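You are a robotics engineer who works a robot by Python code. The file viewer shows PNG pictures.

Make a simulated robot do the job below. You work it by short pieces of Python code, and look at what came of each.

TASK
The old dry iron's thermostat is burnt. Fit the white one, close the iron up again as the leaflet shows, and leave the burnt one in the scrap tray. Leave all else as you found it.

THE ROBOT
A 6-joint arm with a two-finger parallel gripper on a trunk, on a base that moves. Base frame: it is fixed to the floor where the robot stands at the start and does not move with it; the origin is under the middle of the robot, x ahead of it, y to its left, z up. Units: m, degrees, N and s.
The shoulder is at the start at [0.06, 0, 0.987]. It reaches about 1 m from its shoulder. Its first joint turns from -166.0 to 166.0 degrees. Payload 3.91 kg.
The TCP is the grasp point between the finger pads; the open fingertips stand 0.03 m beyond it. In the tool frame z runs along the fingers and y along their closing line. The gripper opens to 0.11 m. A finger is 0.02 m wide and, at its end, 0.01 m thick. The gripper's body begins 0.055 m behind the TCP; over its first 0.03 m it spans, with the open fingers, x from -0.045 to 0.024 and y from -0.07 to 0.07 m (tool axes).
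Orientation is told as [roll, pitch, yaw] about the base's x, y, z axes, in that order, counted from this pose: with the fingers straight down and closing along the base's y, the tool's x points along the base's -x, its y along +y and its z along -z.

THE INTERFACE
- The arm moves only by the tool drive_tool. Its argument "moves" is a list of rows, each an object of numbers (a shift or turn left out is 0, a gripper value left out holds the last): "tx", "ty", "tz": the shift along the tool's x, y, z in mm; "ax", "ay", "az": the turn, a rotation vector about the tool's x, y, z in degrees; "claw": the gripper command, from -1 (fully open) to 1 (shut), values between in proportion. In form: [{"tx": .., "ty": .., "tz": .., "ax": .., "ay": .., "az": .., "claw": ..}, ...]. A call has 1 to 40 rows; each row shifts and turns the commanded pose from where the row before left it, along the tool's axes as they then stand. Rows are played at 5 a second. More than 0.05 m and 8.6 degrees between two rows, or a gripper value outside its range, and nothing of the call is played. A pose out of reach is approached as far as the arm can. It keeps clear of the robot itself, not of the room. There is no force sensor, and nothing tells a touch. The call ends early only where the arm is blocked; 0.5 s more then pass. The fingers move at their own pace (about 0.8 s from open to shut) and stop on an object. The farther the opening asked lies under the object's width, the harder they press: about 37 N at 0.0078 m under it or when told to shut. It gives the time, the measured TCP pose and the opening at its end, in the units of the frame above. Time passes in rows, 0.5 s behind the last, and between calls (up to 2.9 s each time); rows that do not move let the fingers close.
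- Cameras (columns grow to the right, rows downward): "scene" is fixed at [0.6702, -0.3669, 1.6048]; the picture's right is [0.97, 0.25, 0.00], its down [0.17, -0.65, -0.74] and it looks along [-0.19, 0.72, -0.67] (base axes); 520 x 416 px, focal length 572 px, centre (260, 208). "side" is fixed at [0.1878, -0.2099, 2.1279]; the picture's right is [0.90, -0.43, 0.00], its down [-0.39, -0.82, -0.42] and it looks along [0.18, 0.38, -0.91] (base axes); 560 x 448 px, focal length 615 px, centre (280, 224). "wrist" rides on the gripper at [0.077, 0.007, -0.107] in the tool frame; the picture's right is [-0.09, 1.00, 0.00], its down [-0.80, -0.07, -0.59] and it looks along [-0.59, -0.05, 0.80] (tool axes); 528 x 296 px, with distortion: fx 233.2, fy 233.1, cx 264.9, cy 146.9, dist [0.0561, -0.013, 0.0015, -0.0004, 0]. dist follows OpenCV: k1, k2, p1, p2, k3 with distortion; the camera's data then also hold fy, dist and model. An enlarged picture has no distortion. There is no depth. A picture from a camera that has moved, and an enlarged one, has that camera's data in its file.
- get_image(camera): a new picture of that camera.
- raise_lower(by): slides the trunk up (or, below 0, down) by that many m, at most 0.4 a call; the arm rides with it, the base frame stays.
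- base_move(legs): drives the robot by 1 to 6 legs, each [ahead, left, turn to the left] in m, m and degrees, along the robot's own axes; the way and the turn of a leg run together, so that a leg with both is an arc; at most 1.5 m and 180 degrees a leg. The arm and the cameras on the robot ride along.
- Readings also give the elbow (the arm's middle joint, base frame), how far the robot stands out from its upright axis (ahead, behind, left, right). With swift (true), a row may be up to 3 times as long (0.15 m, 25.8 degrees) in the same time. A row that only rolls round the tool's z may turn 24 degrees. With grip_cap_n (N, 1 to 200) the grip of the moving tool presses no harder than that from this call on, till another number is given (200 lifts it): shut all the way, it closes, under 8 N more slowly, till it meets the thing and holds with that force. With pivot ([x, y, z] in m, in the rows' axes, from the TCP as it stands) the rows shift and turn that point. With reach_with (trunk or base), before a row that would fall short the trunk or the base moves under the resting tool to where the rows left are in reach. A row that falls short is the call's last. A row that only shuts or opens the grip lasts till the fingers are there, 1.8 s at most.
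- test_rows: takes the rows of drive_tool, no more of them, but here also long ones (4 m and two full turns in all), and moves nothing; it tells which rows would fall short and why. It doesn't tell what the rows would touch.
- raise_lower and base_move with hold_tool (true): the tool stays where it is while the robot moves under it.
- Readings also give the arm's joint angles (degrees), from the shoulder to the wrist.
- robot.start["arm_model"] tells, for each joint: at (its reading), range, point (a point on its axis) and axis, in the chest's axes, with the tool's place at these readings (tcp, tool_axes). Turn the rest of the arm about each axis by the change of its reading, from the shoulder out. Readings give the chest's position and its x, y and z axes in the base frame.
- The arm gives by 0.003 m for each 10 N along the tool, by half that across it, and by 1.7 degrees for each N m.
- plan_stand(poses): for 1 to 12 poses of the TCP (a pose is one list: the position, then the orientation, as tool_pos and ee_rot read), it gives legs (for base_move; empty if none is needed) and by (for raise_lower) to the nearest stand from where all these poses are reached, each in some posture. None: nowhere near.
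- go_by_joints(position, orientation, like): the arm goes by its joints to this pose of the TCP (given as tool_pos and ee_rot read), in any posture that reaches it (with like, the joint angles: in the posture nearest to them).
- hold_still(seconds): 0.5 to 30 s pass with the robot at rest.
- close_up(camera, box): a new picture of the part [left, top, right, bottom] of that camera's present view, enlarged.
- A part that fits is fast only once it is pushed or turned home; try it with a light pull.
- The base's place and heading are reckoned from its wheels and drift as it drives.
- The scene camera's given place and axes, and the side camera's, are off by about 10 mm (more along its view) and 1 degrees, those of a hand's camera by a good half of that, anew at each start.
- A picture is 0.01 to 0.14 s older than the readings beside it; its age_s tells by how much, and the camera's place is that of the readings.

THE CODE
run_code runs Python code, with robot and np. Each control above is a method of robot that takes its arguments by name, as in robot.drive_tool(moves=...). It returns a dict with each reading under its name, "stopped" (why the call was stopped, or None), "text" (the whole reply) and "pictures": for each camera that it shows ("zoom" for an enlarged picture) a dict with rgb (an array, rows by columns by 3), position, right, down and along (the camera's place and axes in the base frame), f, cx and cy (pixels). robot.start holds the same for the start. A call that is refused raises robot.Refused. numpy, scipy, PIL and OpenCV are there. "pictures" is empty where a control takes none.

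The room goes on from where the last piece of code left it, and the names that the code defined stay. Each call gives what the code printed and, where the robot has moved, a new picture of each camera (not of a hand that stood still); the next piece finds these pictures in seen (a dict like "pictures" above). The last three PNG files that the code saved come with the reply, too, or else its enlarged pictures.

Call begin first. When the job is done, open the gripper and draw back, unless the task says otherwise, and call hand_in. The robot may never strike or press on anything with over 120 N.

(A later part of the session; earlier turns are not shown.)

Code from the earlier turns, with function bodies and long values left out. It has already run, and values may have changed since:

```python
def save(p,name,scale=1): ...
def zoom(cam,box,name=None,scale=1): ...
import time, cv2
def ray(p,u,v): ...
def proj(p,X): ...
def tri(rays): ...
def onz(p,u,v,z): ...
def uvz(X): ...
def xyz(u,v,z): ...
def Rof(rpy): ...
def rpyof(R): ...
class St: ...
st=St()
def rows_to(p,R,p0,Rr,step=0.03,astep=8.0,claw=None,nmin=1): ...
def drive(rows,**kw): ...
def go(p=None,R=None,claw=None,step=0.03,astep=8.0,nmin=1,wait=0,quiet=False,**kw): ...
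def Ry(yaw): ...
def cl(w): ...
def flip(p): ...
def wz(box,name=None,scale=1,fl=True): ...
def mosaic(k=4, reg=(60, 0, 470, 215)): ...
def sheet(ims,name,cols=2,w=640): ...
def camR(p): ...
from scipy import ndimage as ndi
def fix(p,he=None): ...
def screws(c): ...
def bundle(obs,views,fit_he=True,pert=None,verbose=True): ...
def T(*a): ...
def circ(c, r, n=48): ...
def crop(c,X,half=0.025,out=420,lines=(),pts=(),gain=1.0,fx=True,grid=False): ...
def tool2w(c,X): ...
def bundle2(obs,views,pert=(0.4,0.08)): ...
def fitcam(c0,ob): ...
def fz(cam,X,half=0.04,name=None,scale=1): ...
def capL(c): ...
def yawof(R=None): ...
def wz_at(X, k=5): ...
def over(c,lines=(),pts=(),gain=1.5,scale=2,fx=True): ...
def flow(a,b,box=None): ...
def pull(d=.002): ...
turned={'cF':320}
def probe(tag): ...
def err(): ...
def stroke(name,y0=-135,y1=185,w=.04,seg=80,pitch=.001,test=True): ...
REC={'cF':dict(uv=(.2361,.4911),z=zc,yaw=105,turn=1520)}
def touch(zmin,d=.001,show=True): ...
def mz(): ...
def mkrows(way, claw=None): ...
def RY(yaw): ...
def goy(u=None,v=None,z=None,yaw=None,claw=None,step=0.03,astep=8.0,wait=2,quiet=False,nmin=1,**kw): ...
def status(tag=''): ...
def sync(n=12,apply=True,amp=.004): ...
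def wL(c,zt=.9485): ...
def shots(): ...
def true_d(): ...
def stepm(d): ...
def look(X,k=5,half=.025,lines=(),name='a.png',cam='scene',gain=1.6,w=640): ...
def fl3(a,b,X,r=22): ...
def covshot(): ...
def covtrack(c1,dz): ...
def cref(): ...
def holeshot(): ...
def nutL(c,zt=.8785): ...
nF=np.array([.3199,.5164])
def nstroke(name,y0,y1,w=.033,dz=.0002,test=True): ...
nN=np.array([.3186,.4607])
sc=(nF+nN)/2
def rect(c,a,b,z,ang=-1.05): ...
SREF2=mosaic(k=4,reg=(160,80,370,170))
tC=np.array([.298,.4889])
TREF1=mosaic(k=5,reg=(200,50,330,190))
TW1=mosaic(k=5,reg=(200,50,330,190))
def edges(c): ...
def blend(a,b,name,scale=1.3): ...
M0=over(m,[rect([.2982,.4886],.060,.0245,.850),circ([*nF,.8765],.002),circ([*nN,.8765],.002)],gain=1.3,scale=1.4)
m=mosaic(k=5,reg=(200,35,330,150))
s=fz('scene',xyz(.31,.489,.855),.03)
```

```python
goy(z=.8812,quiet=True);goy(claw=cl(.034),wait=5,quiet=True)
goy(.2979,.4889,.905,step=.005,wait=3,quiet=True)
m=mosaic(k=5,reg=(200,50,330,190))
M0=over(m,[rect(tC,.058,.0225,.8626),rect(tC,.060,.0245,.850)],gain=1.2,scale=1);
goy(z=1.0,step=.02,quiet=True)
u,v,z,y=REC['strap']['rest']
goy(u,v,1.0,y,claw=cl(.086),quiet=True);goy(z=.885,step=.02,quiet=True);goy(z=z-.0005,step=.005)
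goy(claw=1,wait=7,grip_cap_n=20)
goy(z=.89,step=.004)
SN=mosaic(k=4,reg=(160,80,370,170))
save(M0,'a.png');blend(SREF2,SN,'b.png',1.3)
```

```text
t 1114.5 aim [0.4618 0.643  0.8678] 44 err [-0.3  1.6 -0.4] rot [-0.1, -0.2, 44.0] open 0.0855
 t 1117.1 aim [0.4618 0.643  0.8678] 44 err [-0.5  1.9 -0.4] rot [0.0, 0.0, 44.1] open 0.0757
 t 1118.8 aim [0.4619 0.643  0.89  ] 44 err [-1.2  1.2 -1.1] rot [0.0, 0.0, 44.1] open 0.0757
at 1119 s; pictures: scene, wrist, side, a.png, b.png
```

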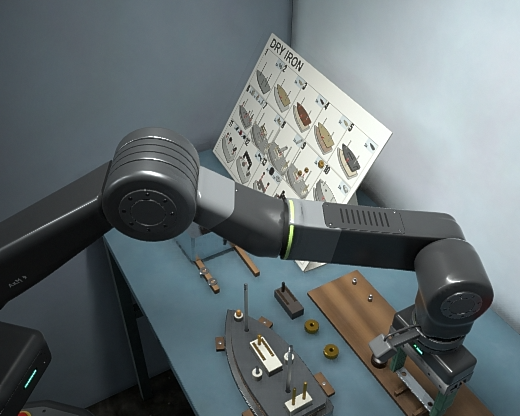

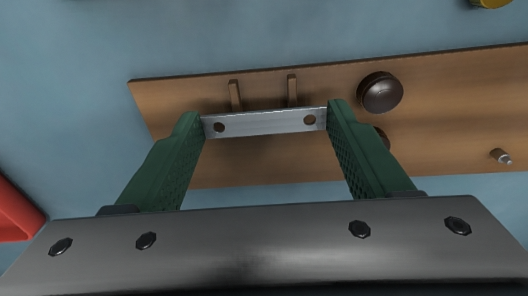

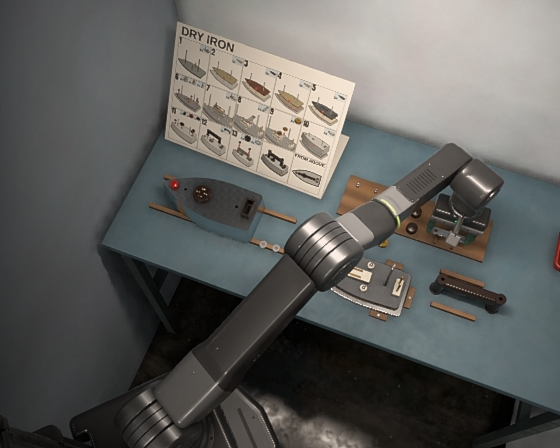

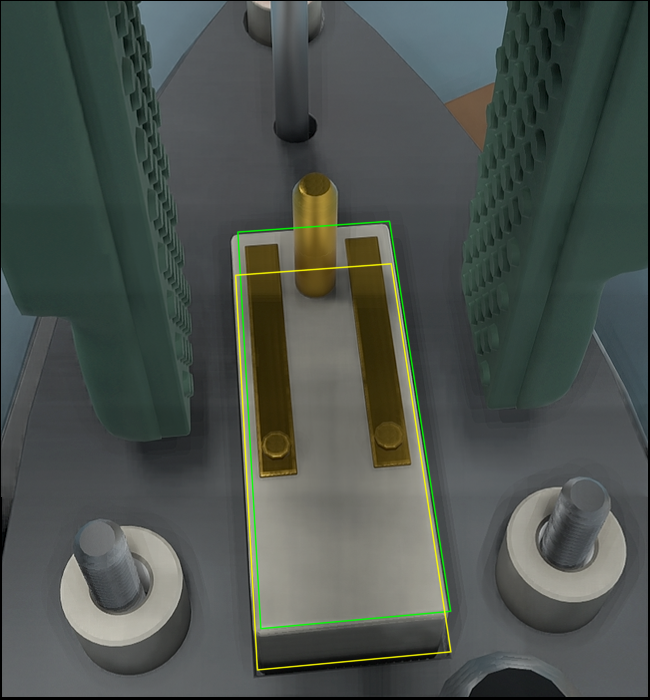

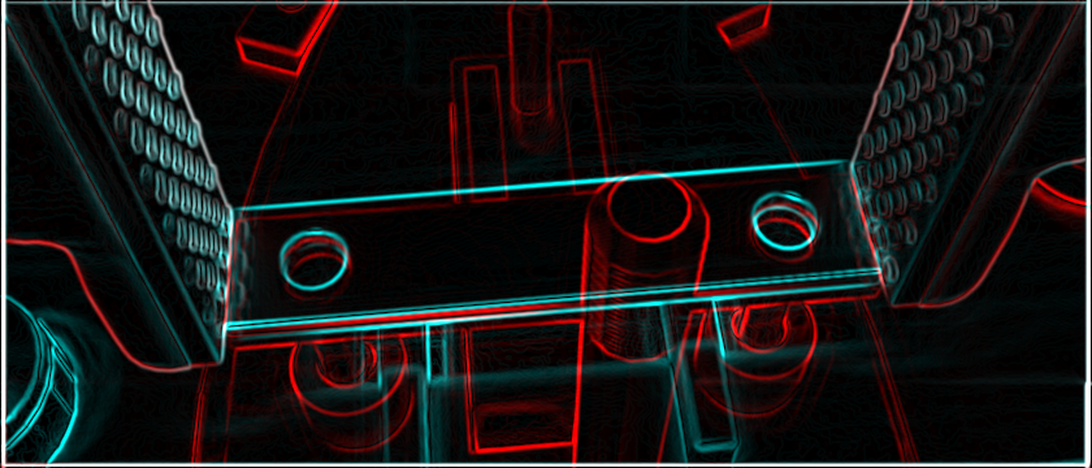

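```python
goy(z=1.01,step=.02,quiet=True)
goy(.3203,.4885,1.01,134,step=.02,quiet=True)
goy(z=.92,step=.015,quiet=True);goy(z=.904,step=.005,wait=3)
m=mosaic(k=5,reg=(185,95,345,155));save(over(m,gain=1.5,scale=1.6),'a.png')
```

```text
t 1126.6 aim [0.3203 0.4885 0.904 ] 134 err [-0.8 -0.1  0. ] rot [0.0, 0.0, 133.8] open 0.0757
at 1127 s; pictures: scene, wrist, side, a.png
```

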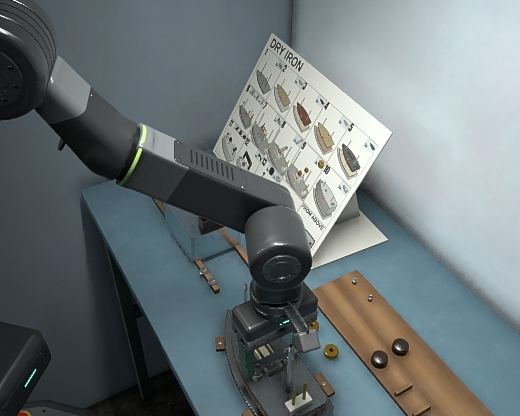

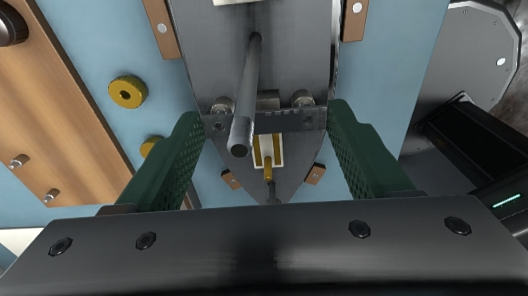

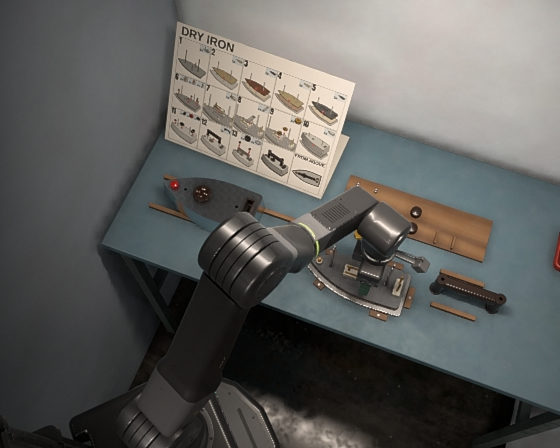

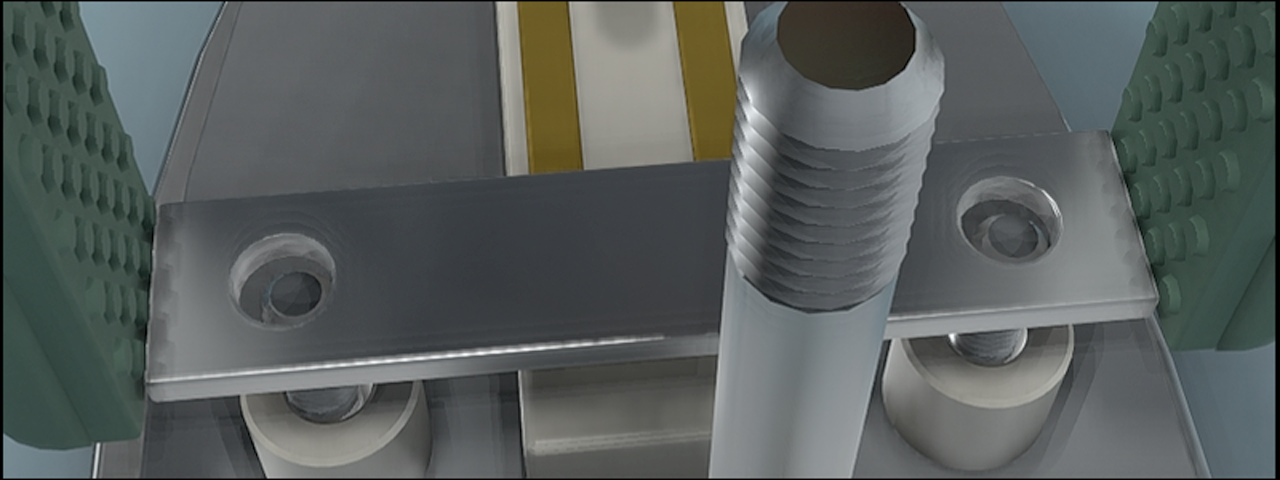

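```python
goy(.3196,.4889,.899,step=.0015,wait=2)
if err()[2]<2.2:
    goy(z=.893,step=.002,wait=1)
    print(touch(.886,d=.0014));status()
m=mosaic(k=4,reg=(160,80,370,170));save(over(m,gain=1.5,scale=1.2),'a.png')
```

```text
t 1127.9 aim [0.3196 0.4889 0.899 ] 134 err [-0.1 -0.2 -1. ] rot [0.0, 0.0, 133.8] open 0.0757
 t 1128.8 aim [0.3196 0.4889 0.893 ] 134 err [-1.1  0.6 -0.5] rot [0.0, 0.0, 133.8] open 0.0757
[(0.8916, 0.8911), (0.8902, 0.89), (0.8888, 0.8876), (0.8874, 0.8888)]
False
 t 1131.0 aim [0.3196 0.4889 0.8874] 134 err [-0.6  1.2  1.4] rot [0.0, -0.1, 133.8] open 0.0757
at 1131 s; pictures: scene, wrist, side, a.png
```

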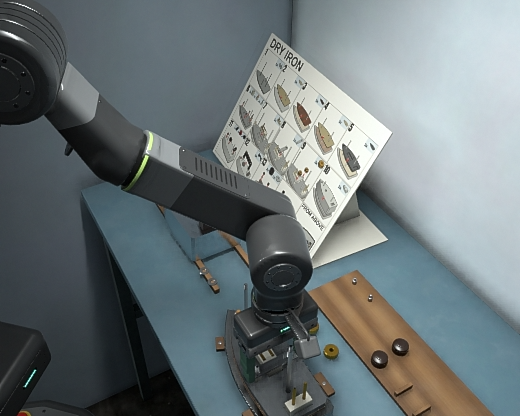

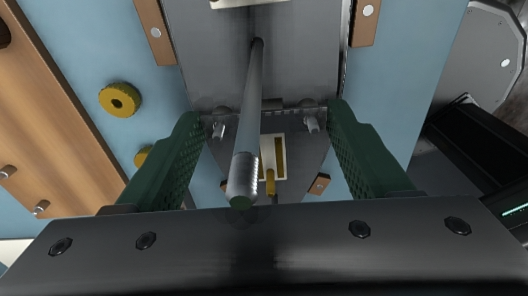

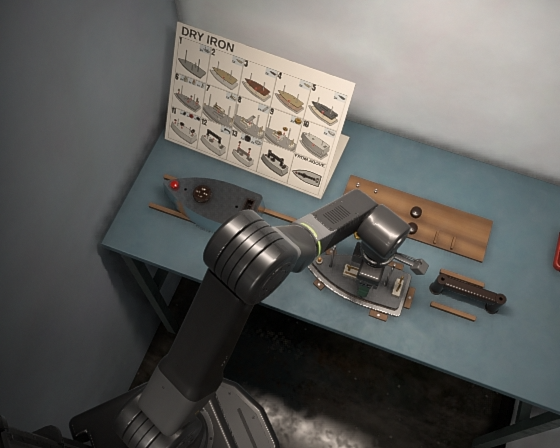

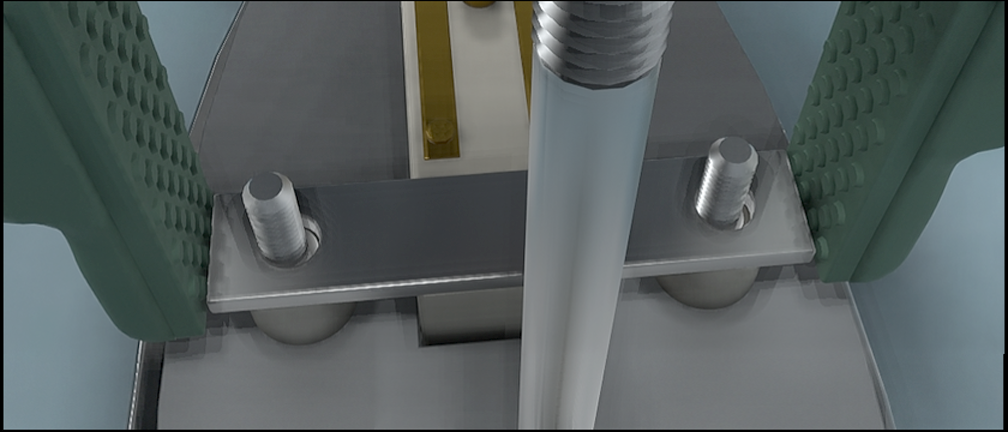

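```python
goy(z=.8888,quiet=True);goy(claw=cl(.088),wait=5,quiet=True)
goy(z=.915,step=.006,quiet=True)
fz('scene',xyz(*sc,.865),.04,'b.png',1.2)
goy(z=1.0,step=.02,quiet=True)
u,v,z,y=REC['nN']['rest']
goy(u,v,1.0,y,claw=cl(.034),quiet=True);goy(z=.875,step=.02,quiet=True);goy(z=.8552,step=.005)
goy(claw=1,wait=7,grip_cap_n=200)
goy(z=.875,step=.004)
def inhand(r_list,zt,half=.0165):
    X=st.p+st.R@np.array([0,0,zt]);h=wz_at(X,6);c=uvz(X)
    return crop(h,X,half=half,out=560,lines=[circ([c[0],c[1],c[2]+dz],r) for r,dz in r_list],gain=1.5)
save(inhand([(.0113,0),(.0039,0),(.0113,-.011)],.0222),'a.png')
```

```text
t 1141.7 aim [0.2748 0.592  0.8552] 135 err [0.2 0.8 1. ] rot [-0.1, -0.1, 135.1] open 0.0336
 t 1143.9 aim [0.2748 0.592  0.8552] 135 err [0.1 1.  1.1] rot [0.0, -0.1, 135.1] open 0.0219
 t 1145.4 aim [0.2748 0.592  0.875 ] 135 err [-0.1  1.8  0.4] rot [0.0, -0.1, 135.1] open 0.0219
at 1145 s; pictures: scene, wrist, side, b.png, a.png
```

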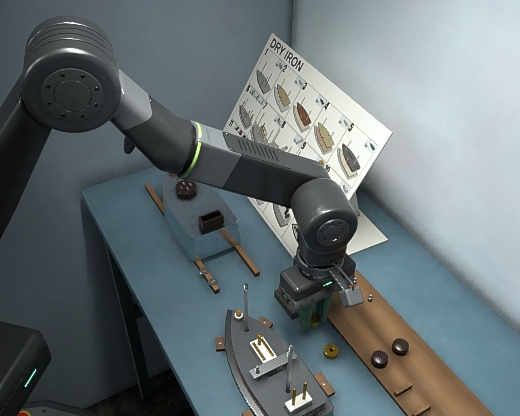

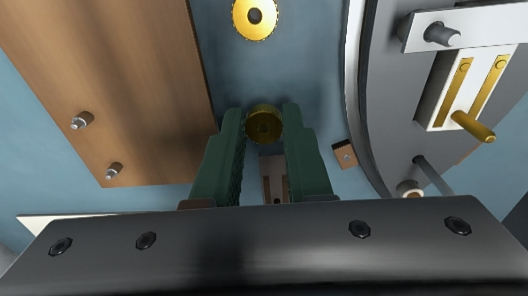

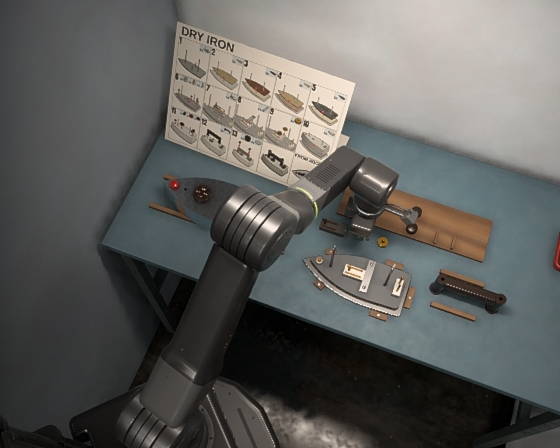

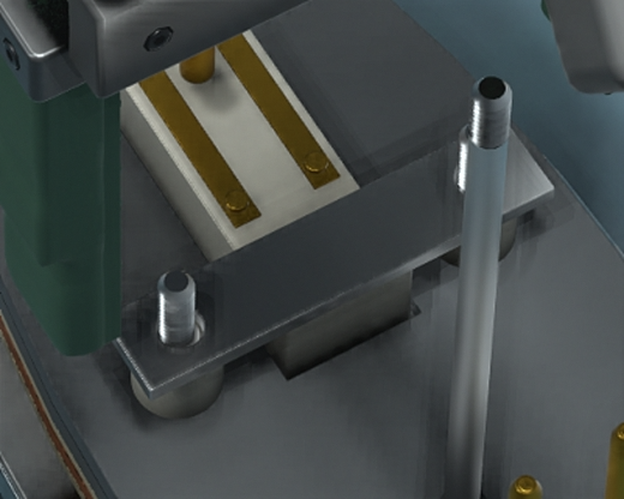

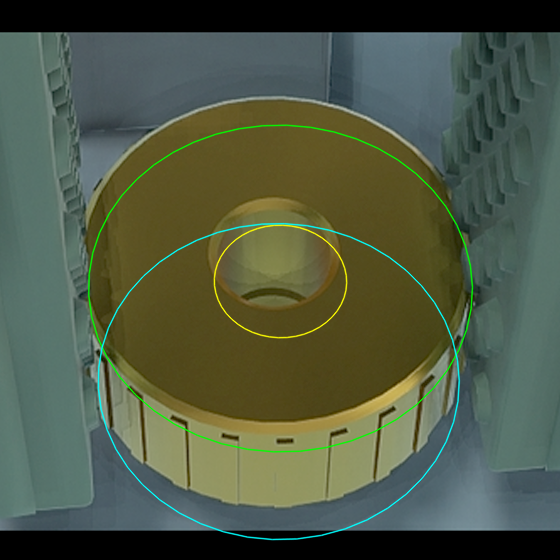

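```python
goy(z=1.0,step=.02,quiet=True)
goy(nN[0],nN[1],1.0,188,quiet=True)
goy(z=.93,step=.015,quiet=True);goy(z=.9115,step=.005,wait=3)
s=fz('scene',xyz(*nN,.882),.022);h=wz_at(xyz(*nN,.878),6)
c=uvz(st.p)
sheet([over(s,fx=False,gain=1.6),over(h,[circ([*nN,.876],.003),circ([*nN,.8655],.003)],gain=1.6)],'a.png',2,640)
```

```text
t 1152.5 aim [0.3185 0.4607 0.9115] 188 err [-1.3  1.  -0.1] rot [0.1, -0.1, -172.2] open 0.0219
at 1153 s; pictures: scene, wrist, side, a.png
```

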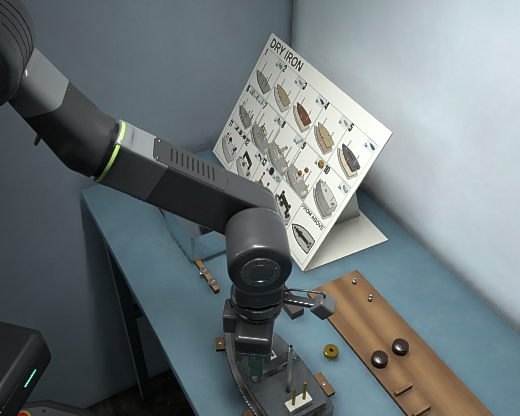

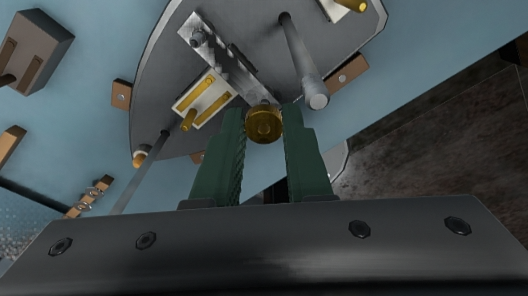

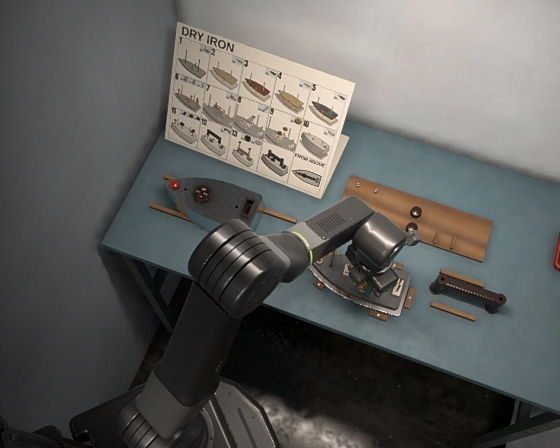

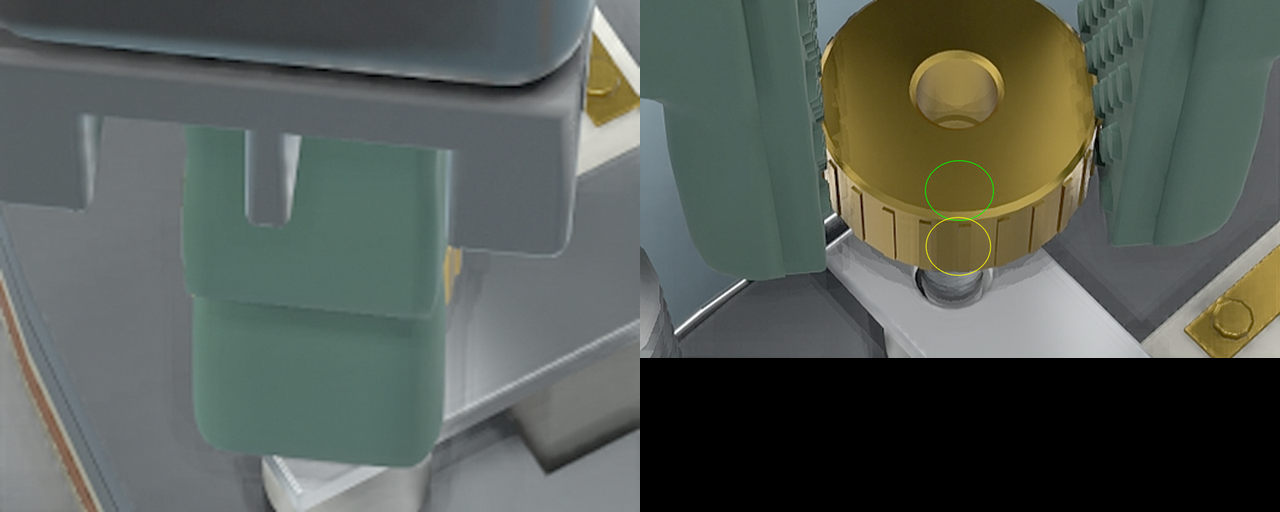

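```python
b=fz('scene',xyz(*sc,.865),.04)
tipN=onz(b,176/1.2,281/1.2,.876);print('stud tip (scene frame)',uvz(tipN))
S=over(s,fx=False,scale=640/520)
print('stud axis in this zoom',proj(S,tipN),proj(S,tipN+[0,0,.008]),'px/mm',S['f']/((tipN-S['position'])@S['along'])/1000)
print('nut edge predicted if coaxial',proj(S,circ(uvz(tipN+[0,0,.008]),.0114))[:,0].max())
# the same stud as the wrist camera saw it with the thermostat in hand / now
save(over(h,[circ([*nN,.876],.003)],gain=1.8,scale=2),'a.png')
```

```text
stud tip (scene frame) [0.3195 0.4629 0.876 ]
stud axis in this zoom [346.2871 293.4679] [347.9875 239.9278] px/mm 11.579823636890948
nut edge predicted if coaxial 480.75277832704796
at 1153 s; pictures: a.png
```

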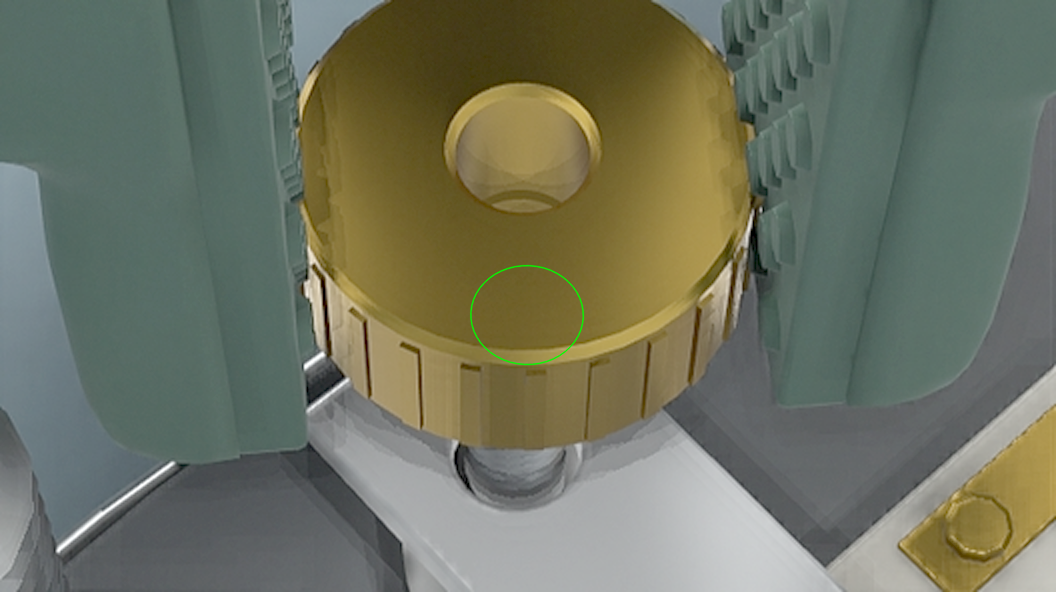

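```python
goy(.3196,.4620,.9115,step=.005,wait=3)
s=fz('scene',xyz(*nN,.882),.022)
print(touch(.898,d=.0014));status()
s2=fz('scene',xyz(*nN,.882),.022);h=wz_at(xyz(*nN,.876),6)
sheet([over(s,fx=False,gain=1.6),over(h,gain=1.6)],'a.png',2,640)
```

```text
t 1153.4 aim [0.3196 0.462  0.9115] 188 err [-0.1 -0.6  0.2] rot [0.1, -0.1, -172.2] open 0.0219
[(0.9101, 0.9108), (0.9087, 0.9078), (0.9073, 0.9071), (0.9059, 0.9071), (0.9045, 0.9055), (0.9031, 0.9037), (0.9017, 0.9018), (0.9003, 0.8999), (0.8989, 0.8999)]
False
 t 1158.1 aim [0.3196 0.462  0.8989] 188 err [-0.7 -0.3  1. ] rot [0.1, -0.2, -172.2] open 0.0219
at 1158 s; pictures: scene, wrist, side, a.png
```

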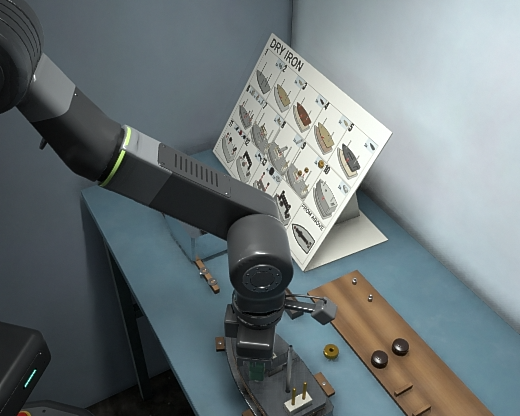

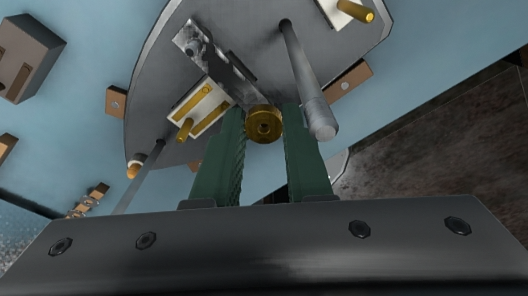

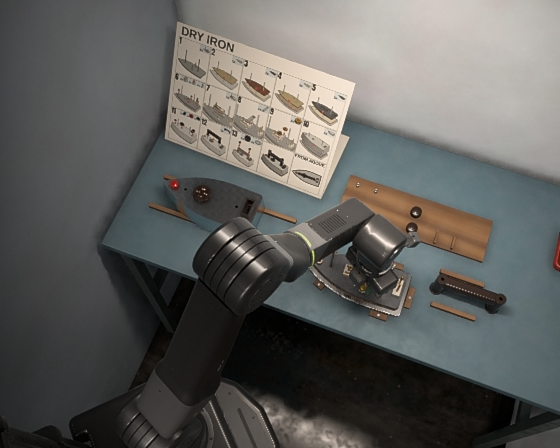

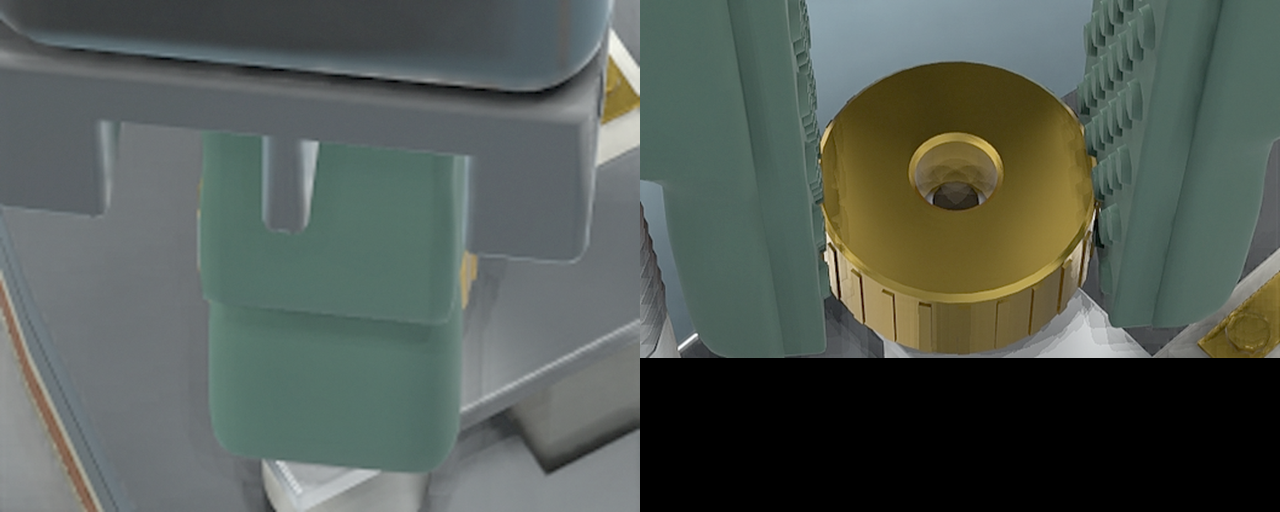

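```python
def yerr(): return round((st.last['ee_rot'][2]-st.yaw+180)%360-180,2)
def pulltest(d=.003):
    z0=st.last['tool_pos'][2];zc=st.p[2]
    goy(z=zc+d,step=.0015,wait=2,quiet=True);z1=st.last['tool_pos'][2]
    goy(z=zc,step=.0015,wait=1,quiet=True);z2=st.last['tool_pos'][2]
    print('pull',round((z1-z0)*1e3,1),round((z1-z2)*1e3,1));return z1-(z0+z2)/2
def tstroke(name,y0,y1,w=.033,regrip=True,seg=None,astep=8,lim=.55):
    if regrip:
        goy(claw=cl(w),wait=3,quiet=True)
        goy(yaw=y0,astep=15,wait=1,quiet=True)
        goy(claw=1,wait=5,quiet=True)
    y=y0;out=[]
    while y>y1:
        d=min(seg or 999,y-y1);y-=d
        goy(yaw=y,astep=astep,wait=2,quiet=True);turned[name]+=d;out.append((turned[name],yerr()))
        if st.last['stopped']: raise Exception('stopped')
        if yerr()>lim: break
    print(name,out,st.last['opening'],err());return yerr()>lim
turned['nN']=0
tstroke('nN',188,120,regrip=False,astep=5)
pulltest(.004)
h=wz_at(xyz(*nN,.876),6);s=fz('scene',xyz(*nN,.876),.022)
sheet([over(s,fx=False,gain=1.6),over(h,gain=1.6)],'a.png',2,560)
```

```text
nN [(68, 0.3)] 0.0219 [ 0.5 -3.1  1.8]
pull 0.0 0.0
at 1163 s; pictures: scene, wrist, side, a.png
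```

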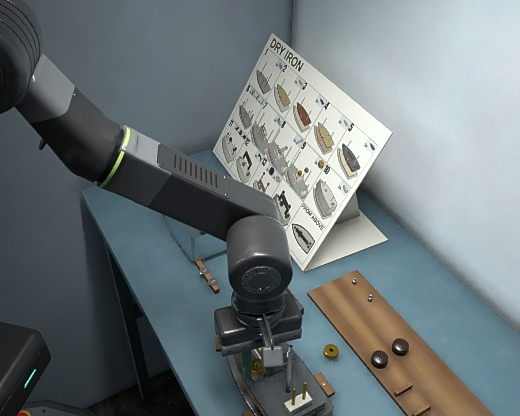

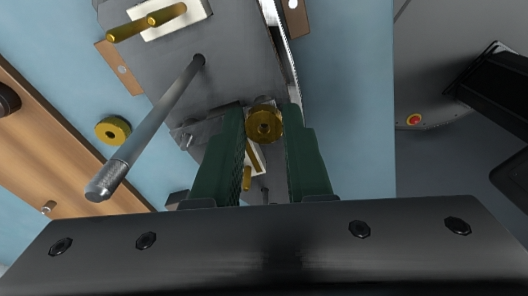

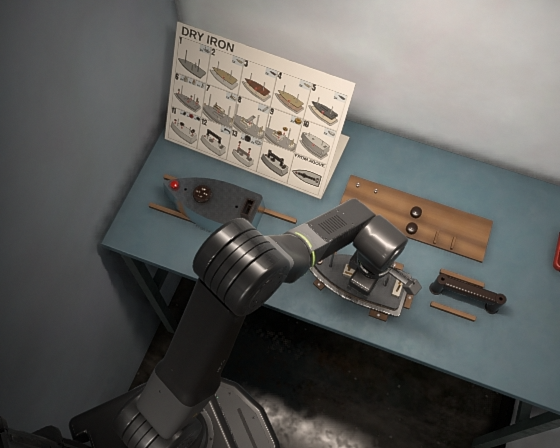

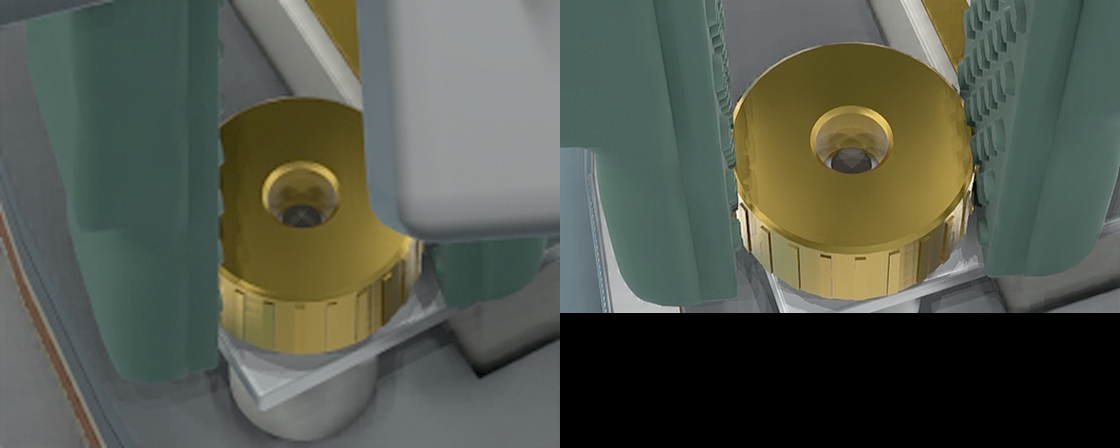

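```python
goy(claw=cl(.033),wait=3,quiet=True);goy(.3188,.4609,.8985,quiet=True)
while turned['nN']<1290:
    if tstroke('nN',188,120,lim=.7): break
h=wz_at(xyz(*nN,.874),6);s=fz('scene',xyz(*nN,.872),.022)
sheet([over(s,fx=False,gain=1.6),over(h,gain=1.6)],'a.png',2,560)
```

```text
nN [(136, -0.3)] 0.022 [-0.5 -1.   0.4]
nN [(204, 0.1)] 0.0221 [ 0.   0.2 -0.3]
nN [(272, 0.1)] 0.022 [0.  0.7 0.7]
nN [(340, -0.2)] 0.0219 [ 0.  -0.3  0.5]
nN [(408, 0.1)] 0.0224 [-1.5 -0.2 -1.4]
nN [(476, -0.2)] 0.0225 [-0.5 -0.  -0.1]
nN [(544, 0.1)] 0.022 [-1.3 -0.2 -0.6]
nN [(612, -0.1)] 0.022 [-1.1  0.5  0.6]
nN [(680, -0.3)] 0.0224 [-0.7  0.4  0.6]
nN [(748, 0.0)] 0.0223 [-1.8  0.2  1.5]
nN [(816, -0.3)] 0.0218 [-0.3 -0.5 -1.3]
nN [(884, -0.3)] 0.0225 [-0.3 -0.5 -0.9]
nN [(952, 0.0)] 0.0221 [-0.7 -0.9  0.3]
nN [(1020, -0.1)] 0.0223 [ 0.  -0.9 -0.2]
nN [(1088, 0.0)] 0.0218 [ 0.7 -0.2  0. ]
nN [(1156, 0.0)] 0.0223 [ 0.9 -0.  -0.8]
nN [(1224, -0.2)] 0.0223 [0.6 0.2 1. ]
nN [(1292, 0.2)] 0.022 [-1.3  0.9 -0.5]
at 1291 s; pictures: scene, wrist, side, a.png
```

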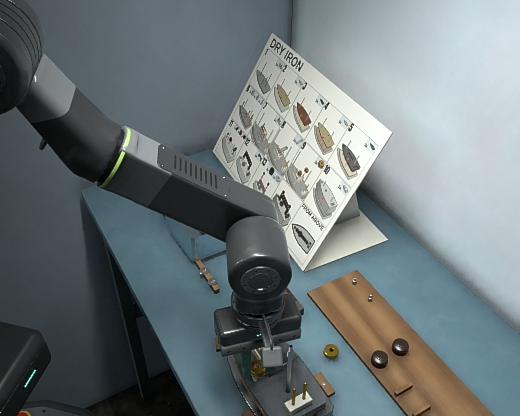

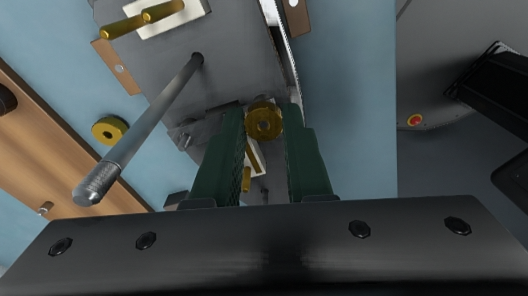

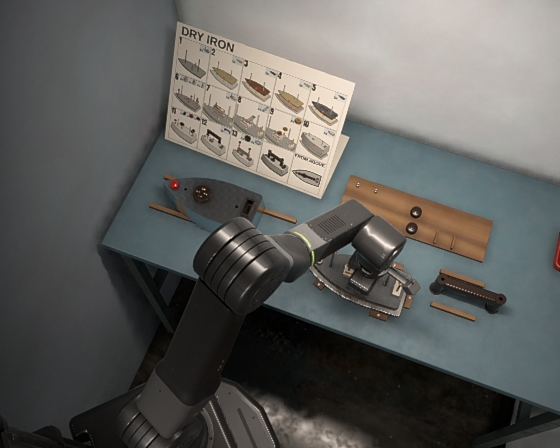

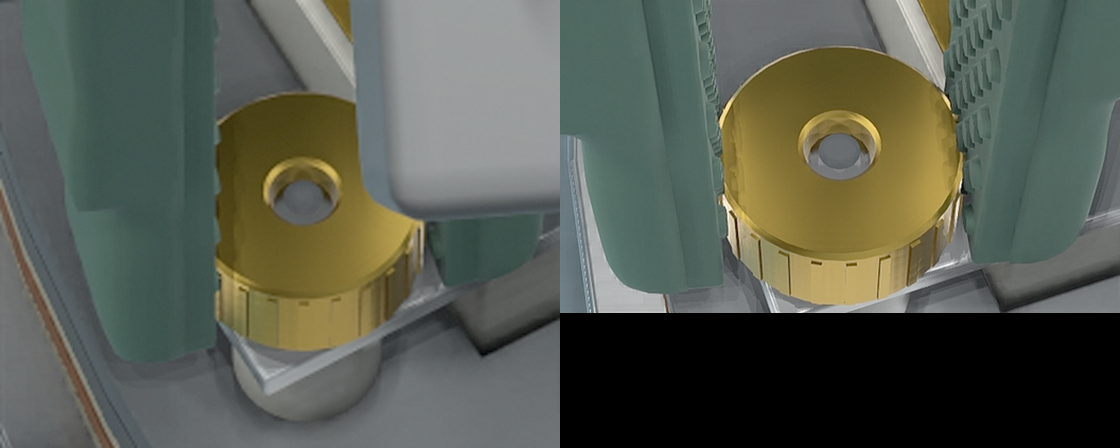

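```python
def knurl(c,cen,r,zmid,dz=.002):
    q=fix(c);g=cv2.cvtColor(c['rgb'],cv2.COLOR_RGB2GRAY).astype(np.float32);ang=np.arange(-45,45.01,.25);out=0
    for z in (zmid-dz,zmid,zmid+dz):
        d=np.stack([np.cos(np.radians(ang)),np.sin(np.radians(ang)),0*ang],1)@c['cmd_R'].T
        pp=proj(q,xyz(cen[0],cen[1],z)+r*d);out=out+ndi.map_coordinates(g,[pp[:,1],pp[:,0]],order=1)
    out=np.log(out+20);return out-ndi.gaussian_filter1d(out,10)
def slip(a,b,lo=-3,hi=7):
    best=None
    for s in range(int(lo*4),int(hi*4)+1):
        x=a[40:-40];y=b[40-s:len(b)-40-s];c=np.corrcoef(x,y)[0,1]
        if best is None or c>best[0]: best=(c,s/4)
    return best[1],round(float(best[0]),2)
def fine(name,y0,y1,cen,r,zmid,w=.033,d=5,regrip=True,lim=2):
    if regrip:
        goy(claw=cl(w),wait=3,quiet=True);goy(yaw=y0,astep=15,wait=1,quiet=True);goy(claw=1,wait=5,quiet=True)
    X=xyz(cen[0],cen[1],zmid+.003);a=knurl(wz_at(X,6),cen,r,zmid);y=st.yaw;out=[];n=0
    while y-d>=y1:
        y-=d;goy(yaw=y,astep=2.5,wait=2,quiet=True);turned[name]+=d
        b=knurl(wz_at(X,6),cen,r,zmid);sl=slip(a,b,-d-1,d+1);a=b;out.append((turned[name],yerr(),sl[0],sl[1]))
        n=n+1 if abs(sl[0])>d*.5 else 0
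        if st.last['stopped'] or n>=lim or yerr()>1.5: break
    print(out);return n>=lim or yerr()>1.5
for i in range(4):
    if fine('nN',188,120,nN,.0113,.871): break
h=wz_at(xyz(*nN,.874),6);save(over(h,gain=1.6,scale=1.3),'a.png')
```

```text
[(1297, -0.1, 0.25, 0.96), (1302, 0.3, 0.25, 0.81), (1307, 0.3, -0.5, 0.23), (1312, 0.2, 6.0, 0.22), (1317, 0.1, 0.25, 0.79), (1322, 0.2, 0.25, 0.88), (1327, 0.3, 0.25, 0.87), (1332, 0.2, 0.0, 0.92), (1337, 0.2, 0.25, 0.91), (1342, 0.3, 0.25, 0.89), (1347, 0.0, 0.5, 0.86), (1352, 0.2, 0.5, 0.95), (1357, 0.2, 0.5, 0.97)]
[(1362, 0.4, 0.0, 0.95), (1367, 0.4, 0.0, 0.71), (1372, 0.3, 6.0, 0.14), (1377, 0.2, 6.0, 0.1)]
at 1317 s; pictures: scene, wrist, side, a.png
```

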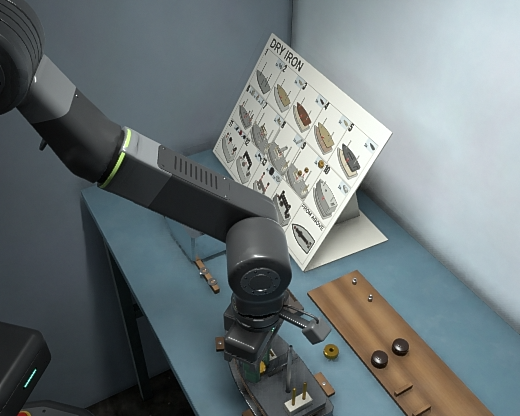

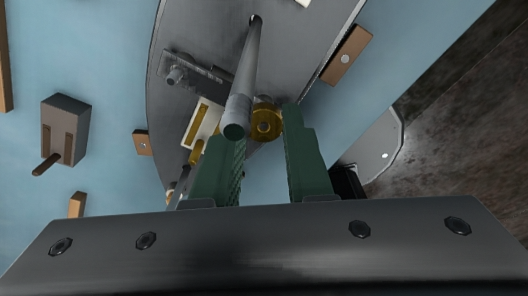

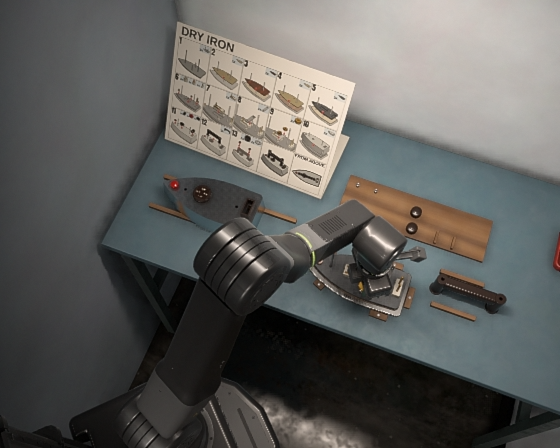

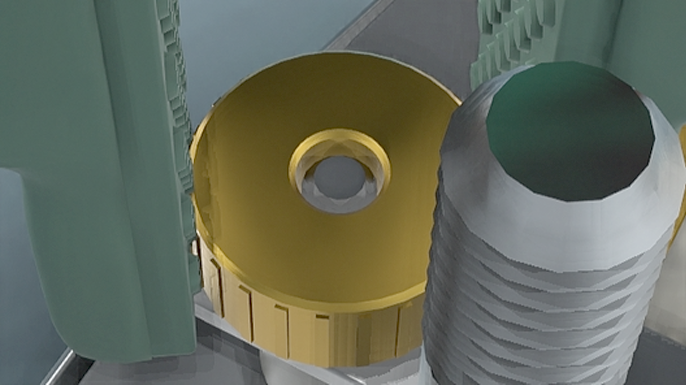

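```python
def fine(name,y0,y1,cen,r,zmid,w=.033,d=5,regrip=True,lim=2):
    if regrip:
        goy(claw=cl(w),wait=3,quiet=True);goy(yaw=y0,astep=15,wait=1,quiet=True);goy(claw=1,wait=5,quiet=True)
    X=xyz(cen[0],cen[1],zmid+.003);a=knurl(wz_at(X,6),cen,r,zmid);y=st.yaw;out=[];n=0
    while y-d>=y1:
        y-=d;goy(yaw=y,astep=2.5,wait=2,quiet=True);turned[name]+=d
        b=knurl(wz_at(X,6),cen,r,zmid);sl=slip(a,b,-d-1,d+1);a=b;out.append((turned[name],yerr(),sl[0] if sl[1]>.5 else None))
        n=n+1 if abs(sl[0])>d*.5 and sl[1]>.5 else 0
        if st.last['stopped'] or n>=lim or yerr()>1.5: break
    print(out,st.last['opening']);return n>=lim or yerr()>1.5
done=fine('nN',188,120,nN,.0113,.871,regrip=False)
for i in range(3):
    if done: break
    done=fine('nN',188,120,nN,.0113,.871)
h=wz_at(xyz(*nN,.874),6);save(over(h,gain=1.6,scale=1.3),'a.png')
```

```text
[(1382, 0.4, 0.25), (1387, 0.1, 0.25), (1392, 0.1, 0.25), (1397, 0.2, 0.0), (1402, 0.3, 0.0), (1407, 0.4, 0.0), (1412, 0.1, 0.25), (1417, 0.3, 0.0), (1422, 0.4, 0.0)] 0.0225
[(1427, 0.4, 0.25), (1432, 0.3, 0.0), (1437, 0.5, None), (1442, 0.2, None), (1447, 0.4, 0.25), (1452, 0.4, 0.25), (1457, 0.3, 0.25), (1462, 0.1, 0.0), (1467, 0.4, 0.0), (1472, 0.3, 0.25), (1477, 0.4, 0.25), (1482, 0.3, 0.5), (1487, 0.5, 0.25)] 0.0225
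[(1492, 0.4, 0.0), (1497, 0.4, 0.0), (1502, 0.5, None), (1507, 0.5, None), (1512, 0.2, 0.0), (1517, 0.5, 0.0), (1522, 0.5, 0.25), (1527, 0.2, 0.0), (1532, 0.7, 4.25), (1537, 0.3, 5.5)] 0.0223
at 1356 s; pictures: scene, wrist, side, a.png
```

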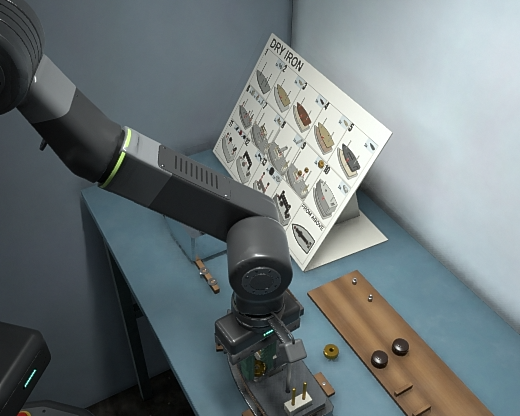

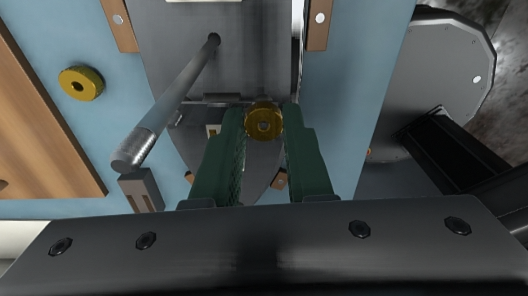

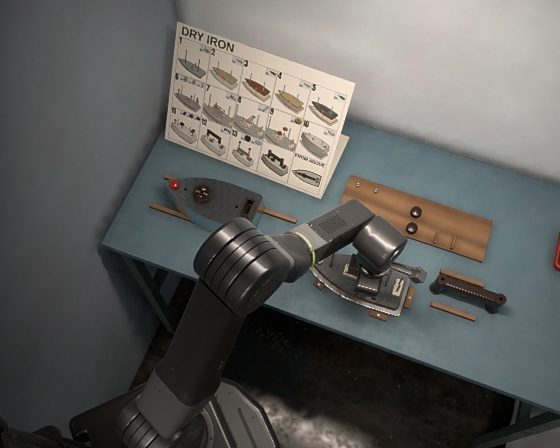

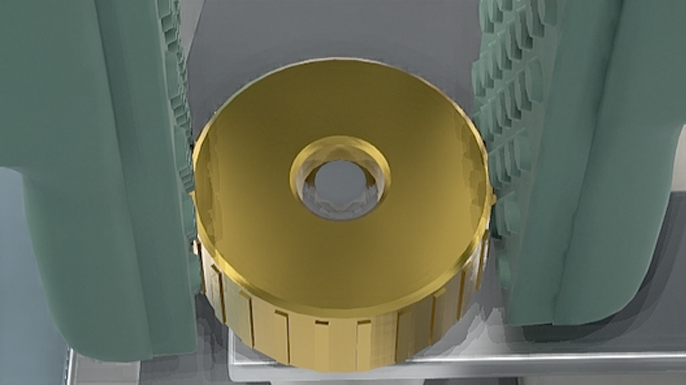

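```python
fine('nN',188,st.yaw-15,nN,.0113,.871,regrip=False,lim=9)
goy(claw=cl(.034),wait=4,quiet=True);goy(z=.93,step=.008,quiet=True)
b=fz('scene',xyz(*sc,.865),.04,'b.png',1.2)
goy(z=1.0,step=.02,quiet=True)
u,v,z,y=REC['nF']['rest']
goy(u,v,1.0,y,quiet=True);goy(z=.875,step=.02,quiet=True);goy(z=.8562,step=.005)
goy(claw=1,wait=7,grip_cap_n=200)
goy(z=.875,step=.004)
save(inhand([(.0113,0),(.0039,0),(.0113,-.011)],.0212),'a.png')
```

```text
[(1542, 0.4, 5.25), (1547, 0.4, 5.75), (1552, 0.8, 4.75)] 0.0223
 t 1367.7 aim [0.33   0.592  0.8562] 135 err [-1.7  1.9  0.1] rot [0.0, 0.2, 134.8] open 0.0338
 t 1369.9 aim [0.33   0.592  0.8562] 135 err [-1.2  1.7  0. ] rot [-0.1, 0.1, 135.3] open 0.0219
 t 1371.7 aim [0.33  0.592 0.875] 135 err [-1.4  0.4 -0.2] rot [-0.1, 0.1, 135.3] open 0.0219
at 1372 s; pictures: scene, wrist, side, b.png, a.png
```

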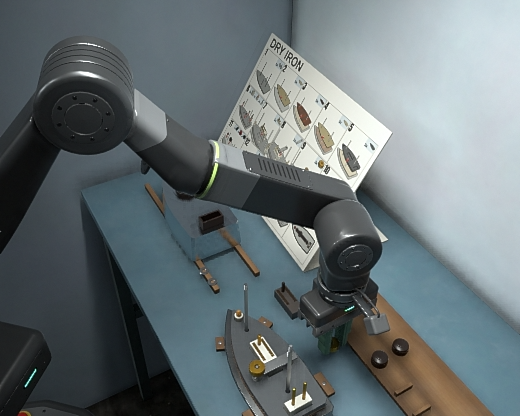

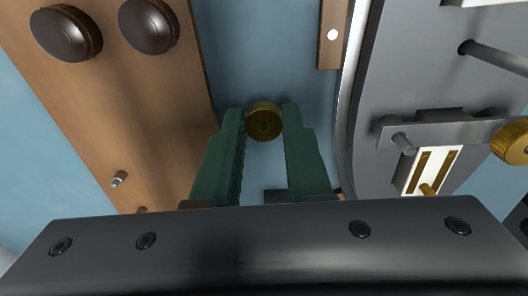

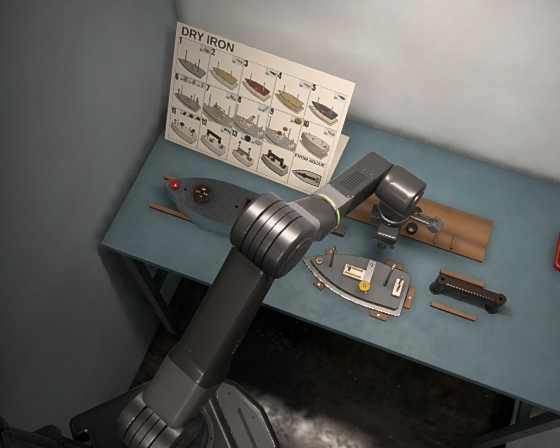

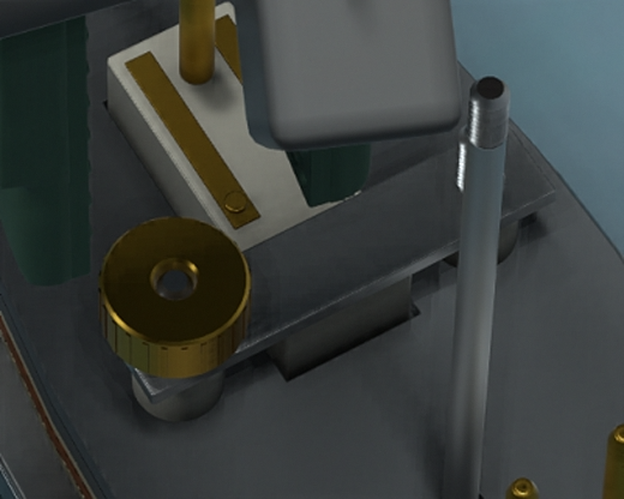

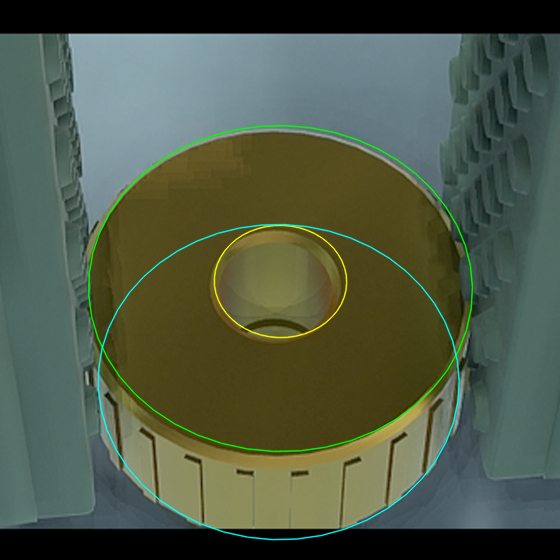

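```python
goy(z=1.0,step=.02,quiet=True)
nF=np.array([.3196,.5167])
goy(nF[0],nF[1],1.0,145,quiet=True)
goy(z=.93,step=.015,quiet=True);goy(z=.913,step=.005,wait=3)
s=fz('scene',xyz(*nF,.876),.022);h=wz_at(xyz(*nF,.875),6)
sheet([over(s,fx=False,gain=1.6),over(h,[circ([*nF,.876],.003),circ([*nF,.8655],.003)],gain=1.6)],'a.png',2,640)
```

```text
t 1377.9 aim [0.3196 0.5167 0.913 ] 145 err [ 0.4 -0.3 -0.7] rot [-0.3, 0.1, 144.9] open 0.0219
at 1378 s; pictures: scene, wrist, side, a.png
```

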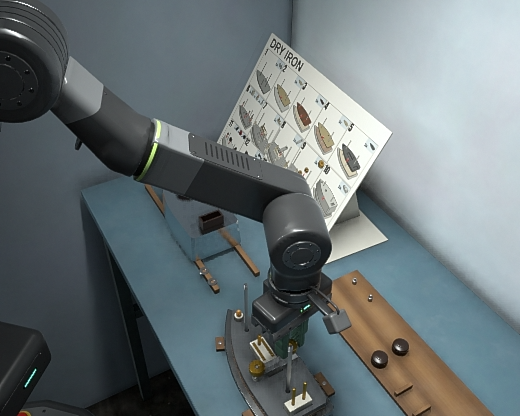

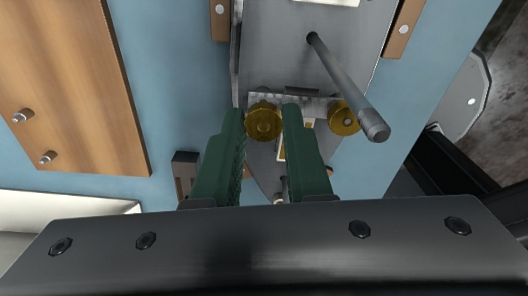

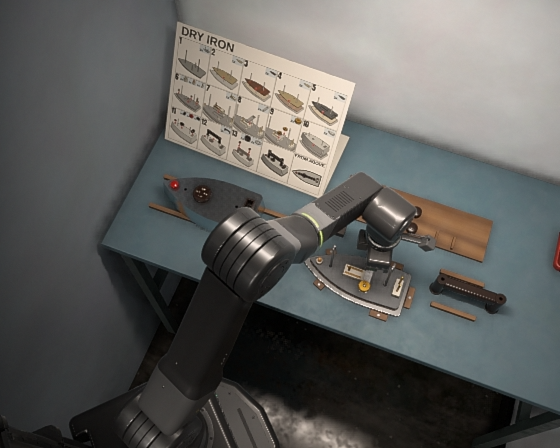

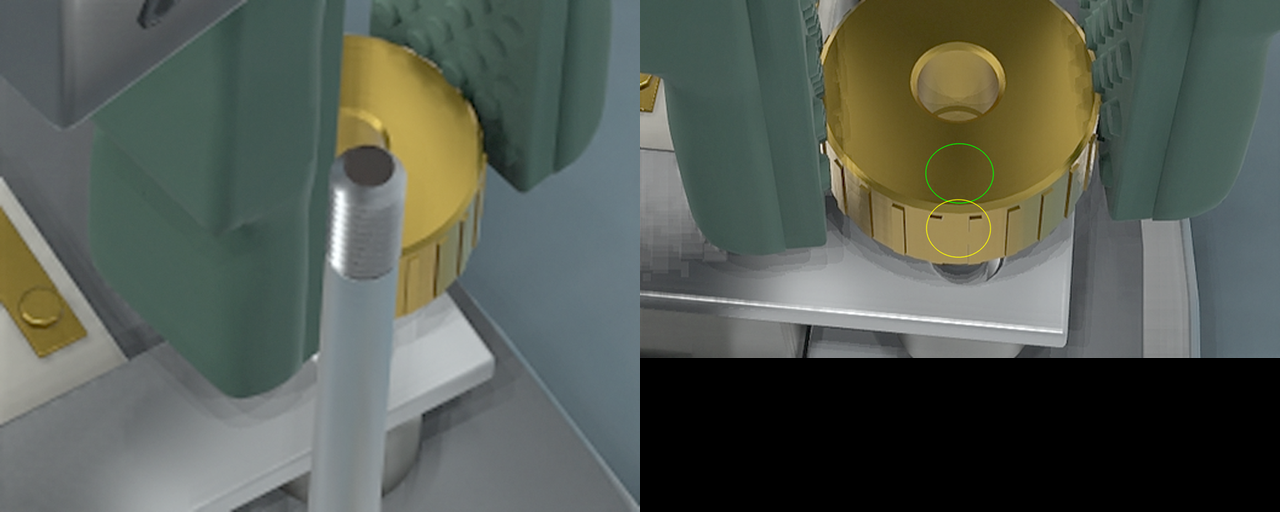

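```python
print(touch(.8995,d=.0014));status()
if st.last['tool_pos'][2]<.904:
    turned['nF']=0
    tstroke('nF',145,55,regrip=False,astep=5)
    pulltest(.004)
h=wz_at(xyz(*nF,.876),6);save(over(h,gain=1.6,scale=1.2),'a.png')
```

```text
[(0.9116, 0.9121), (0.9102, 0.91), (0.9088, 0.9081), (0.9074, 0.9078), (0.906, 0.9079)]
True
 t 1380.4 aim [0.3196 0.5167 0.906 ] 145 err [-1.7  0.7  1.9] rot [-0.3, 0.2, 144.9] open 0.0219
at 1380 s; pictures: scene, wrist, side, a.png
```

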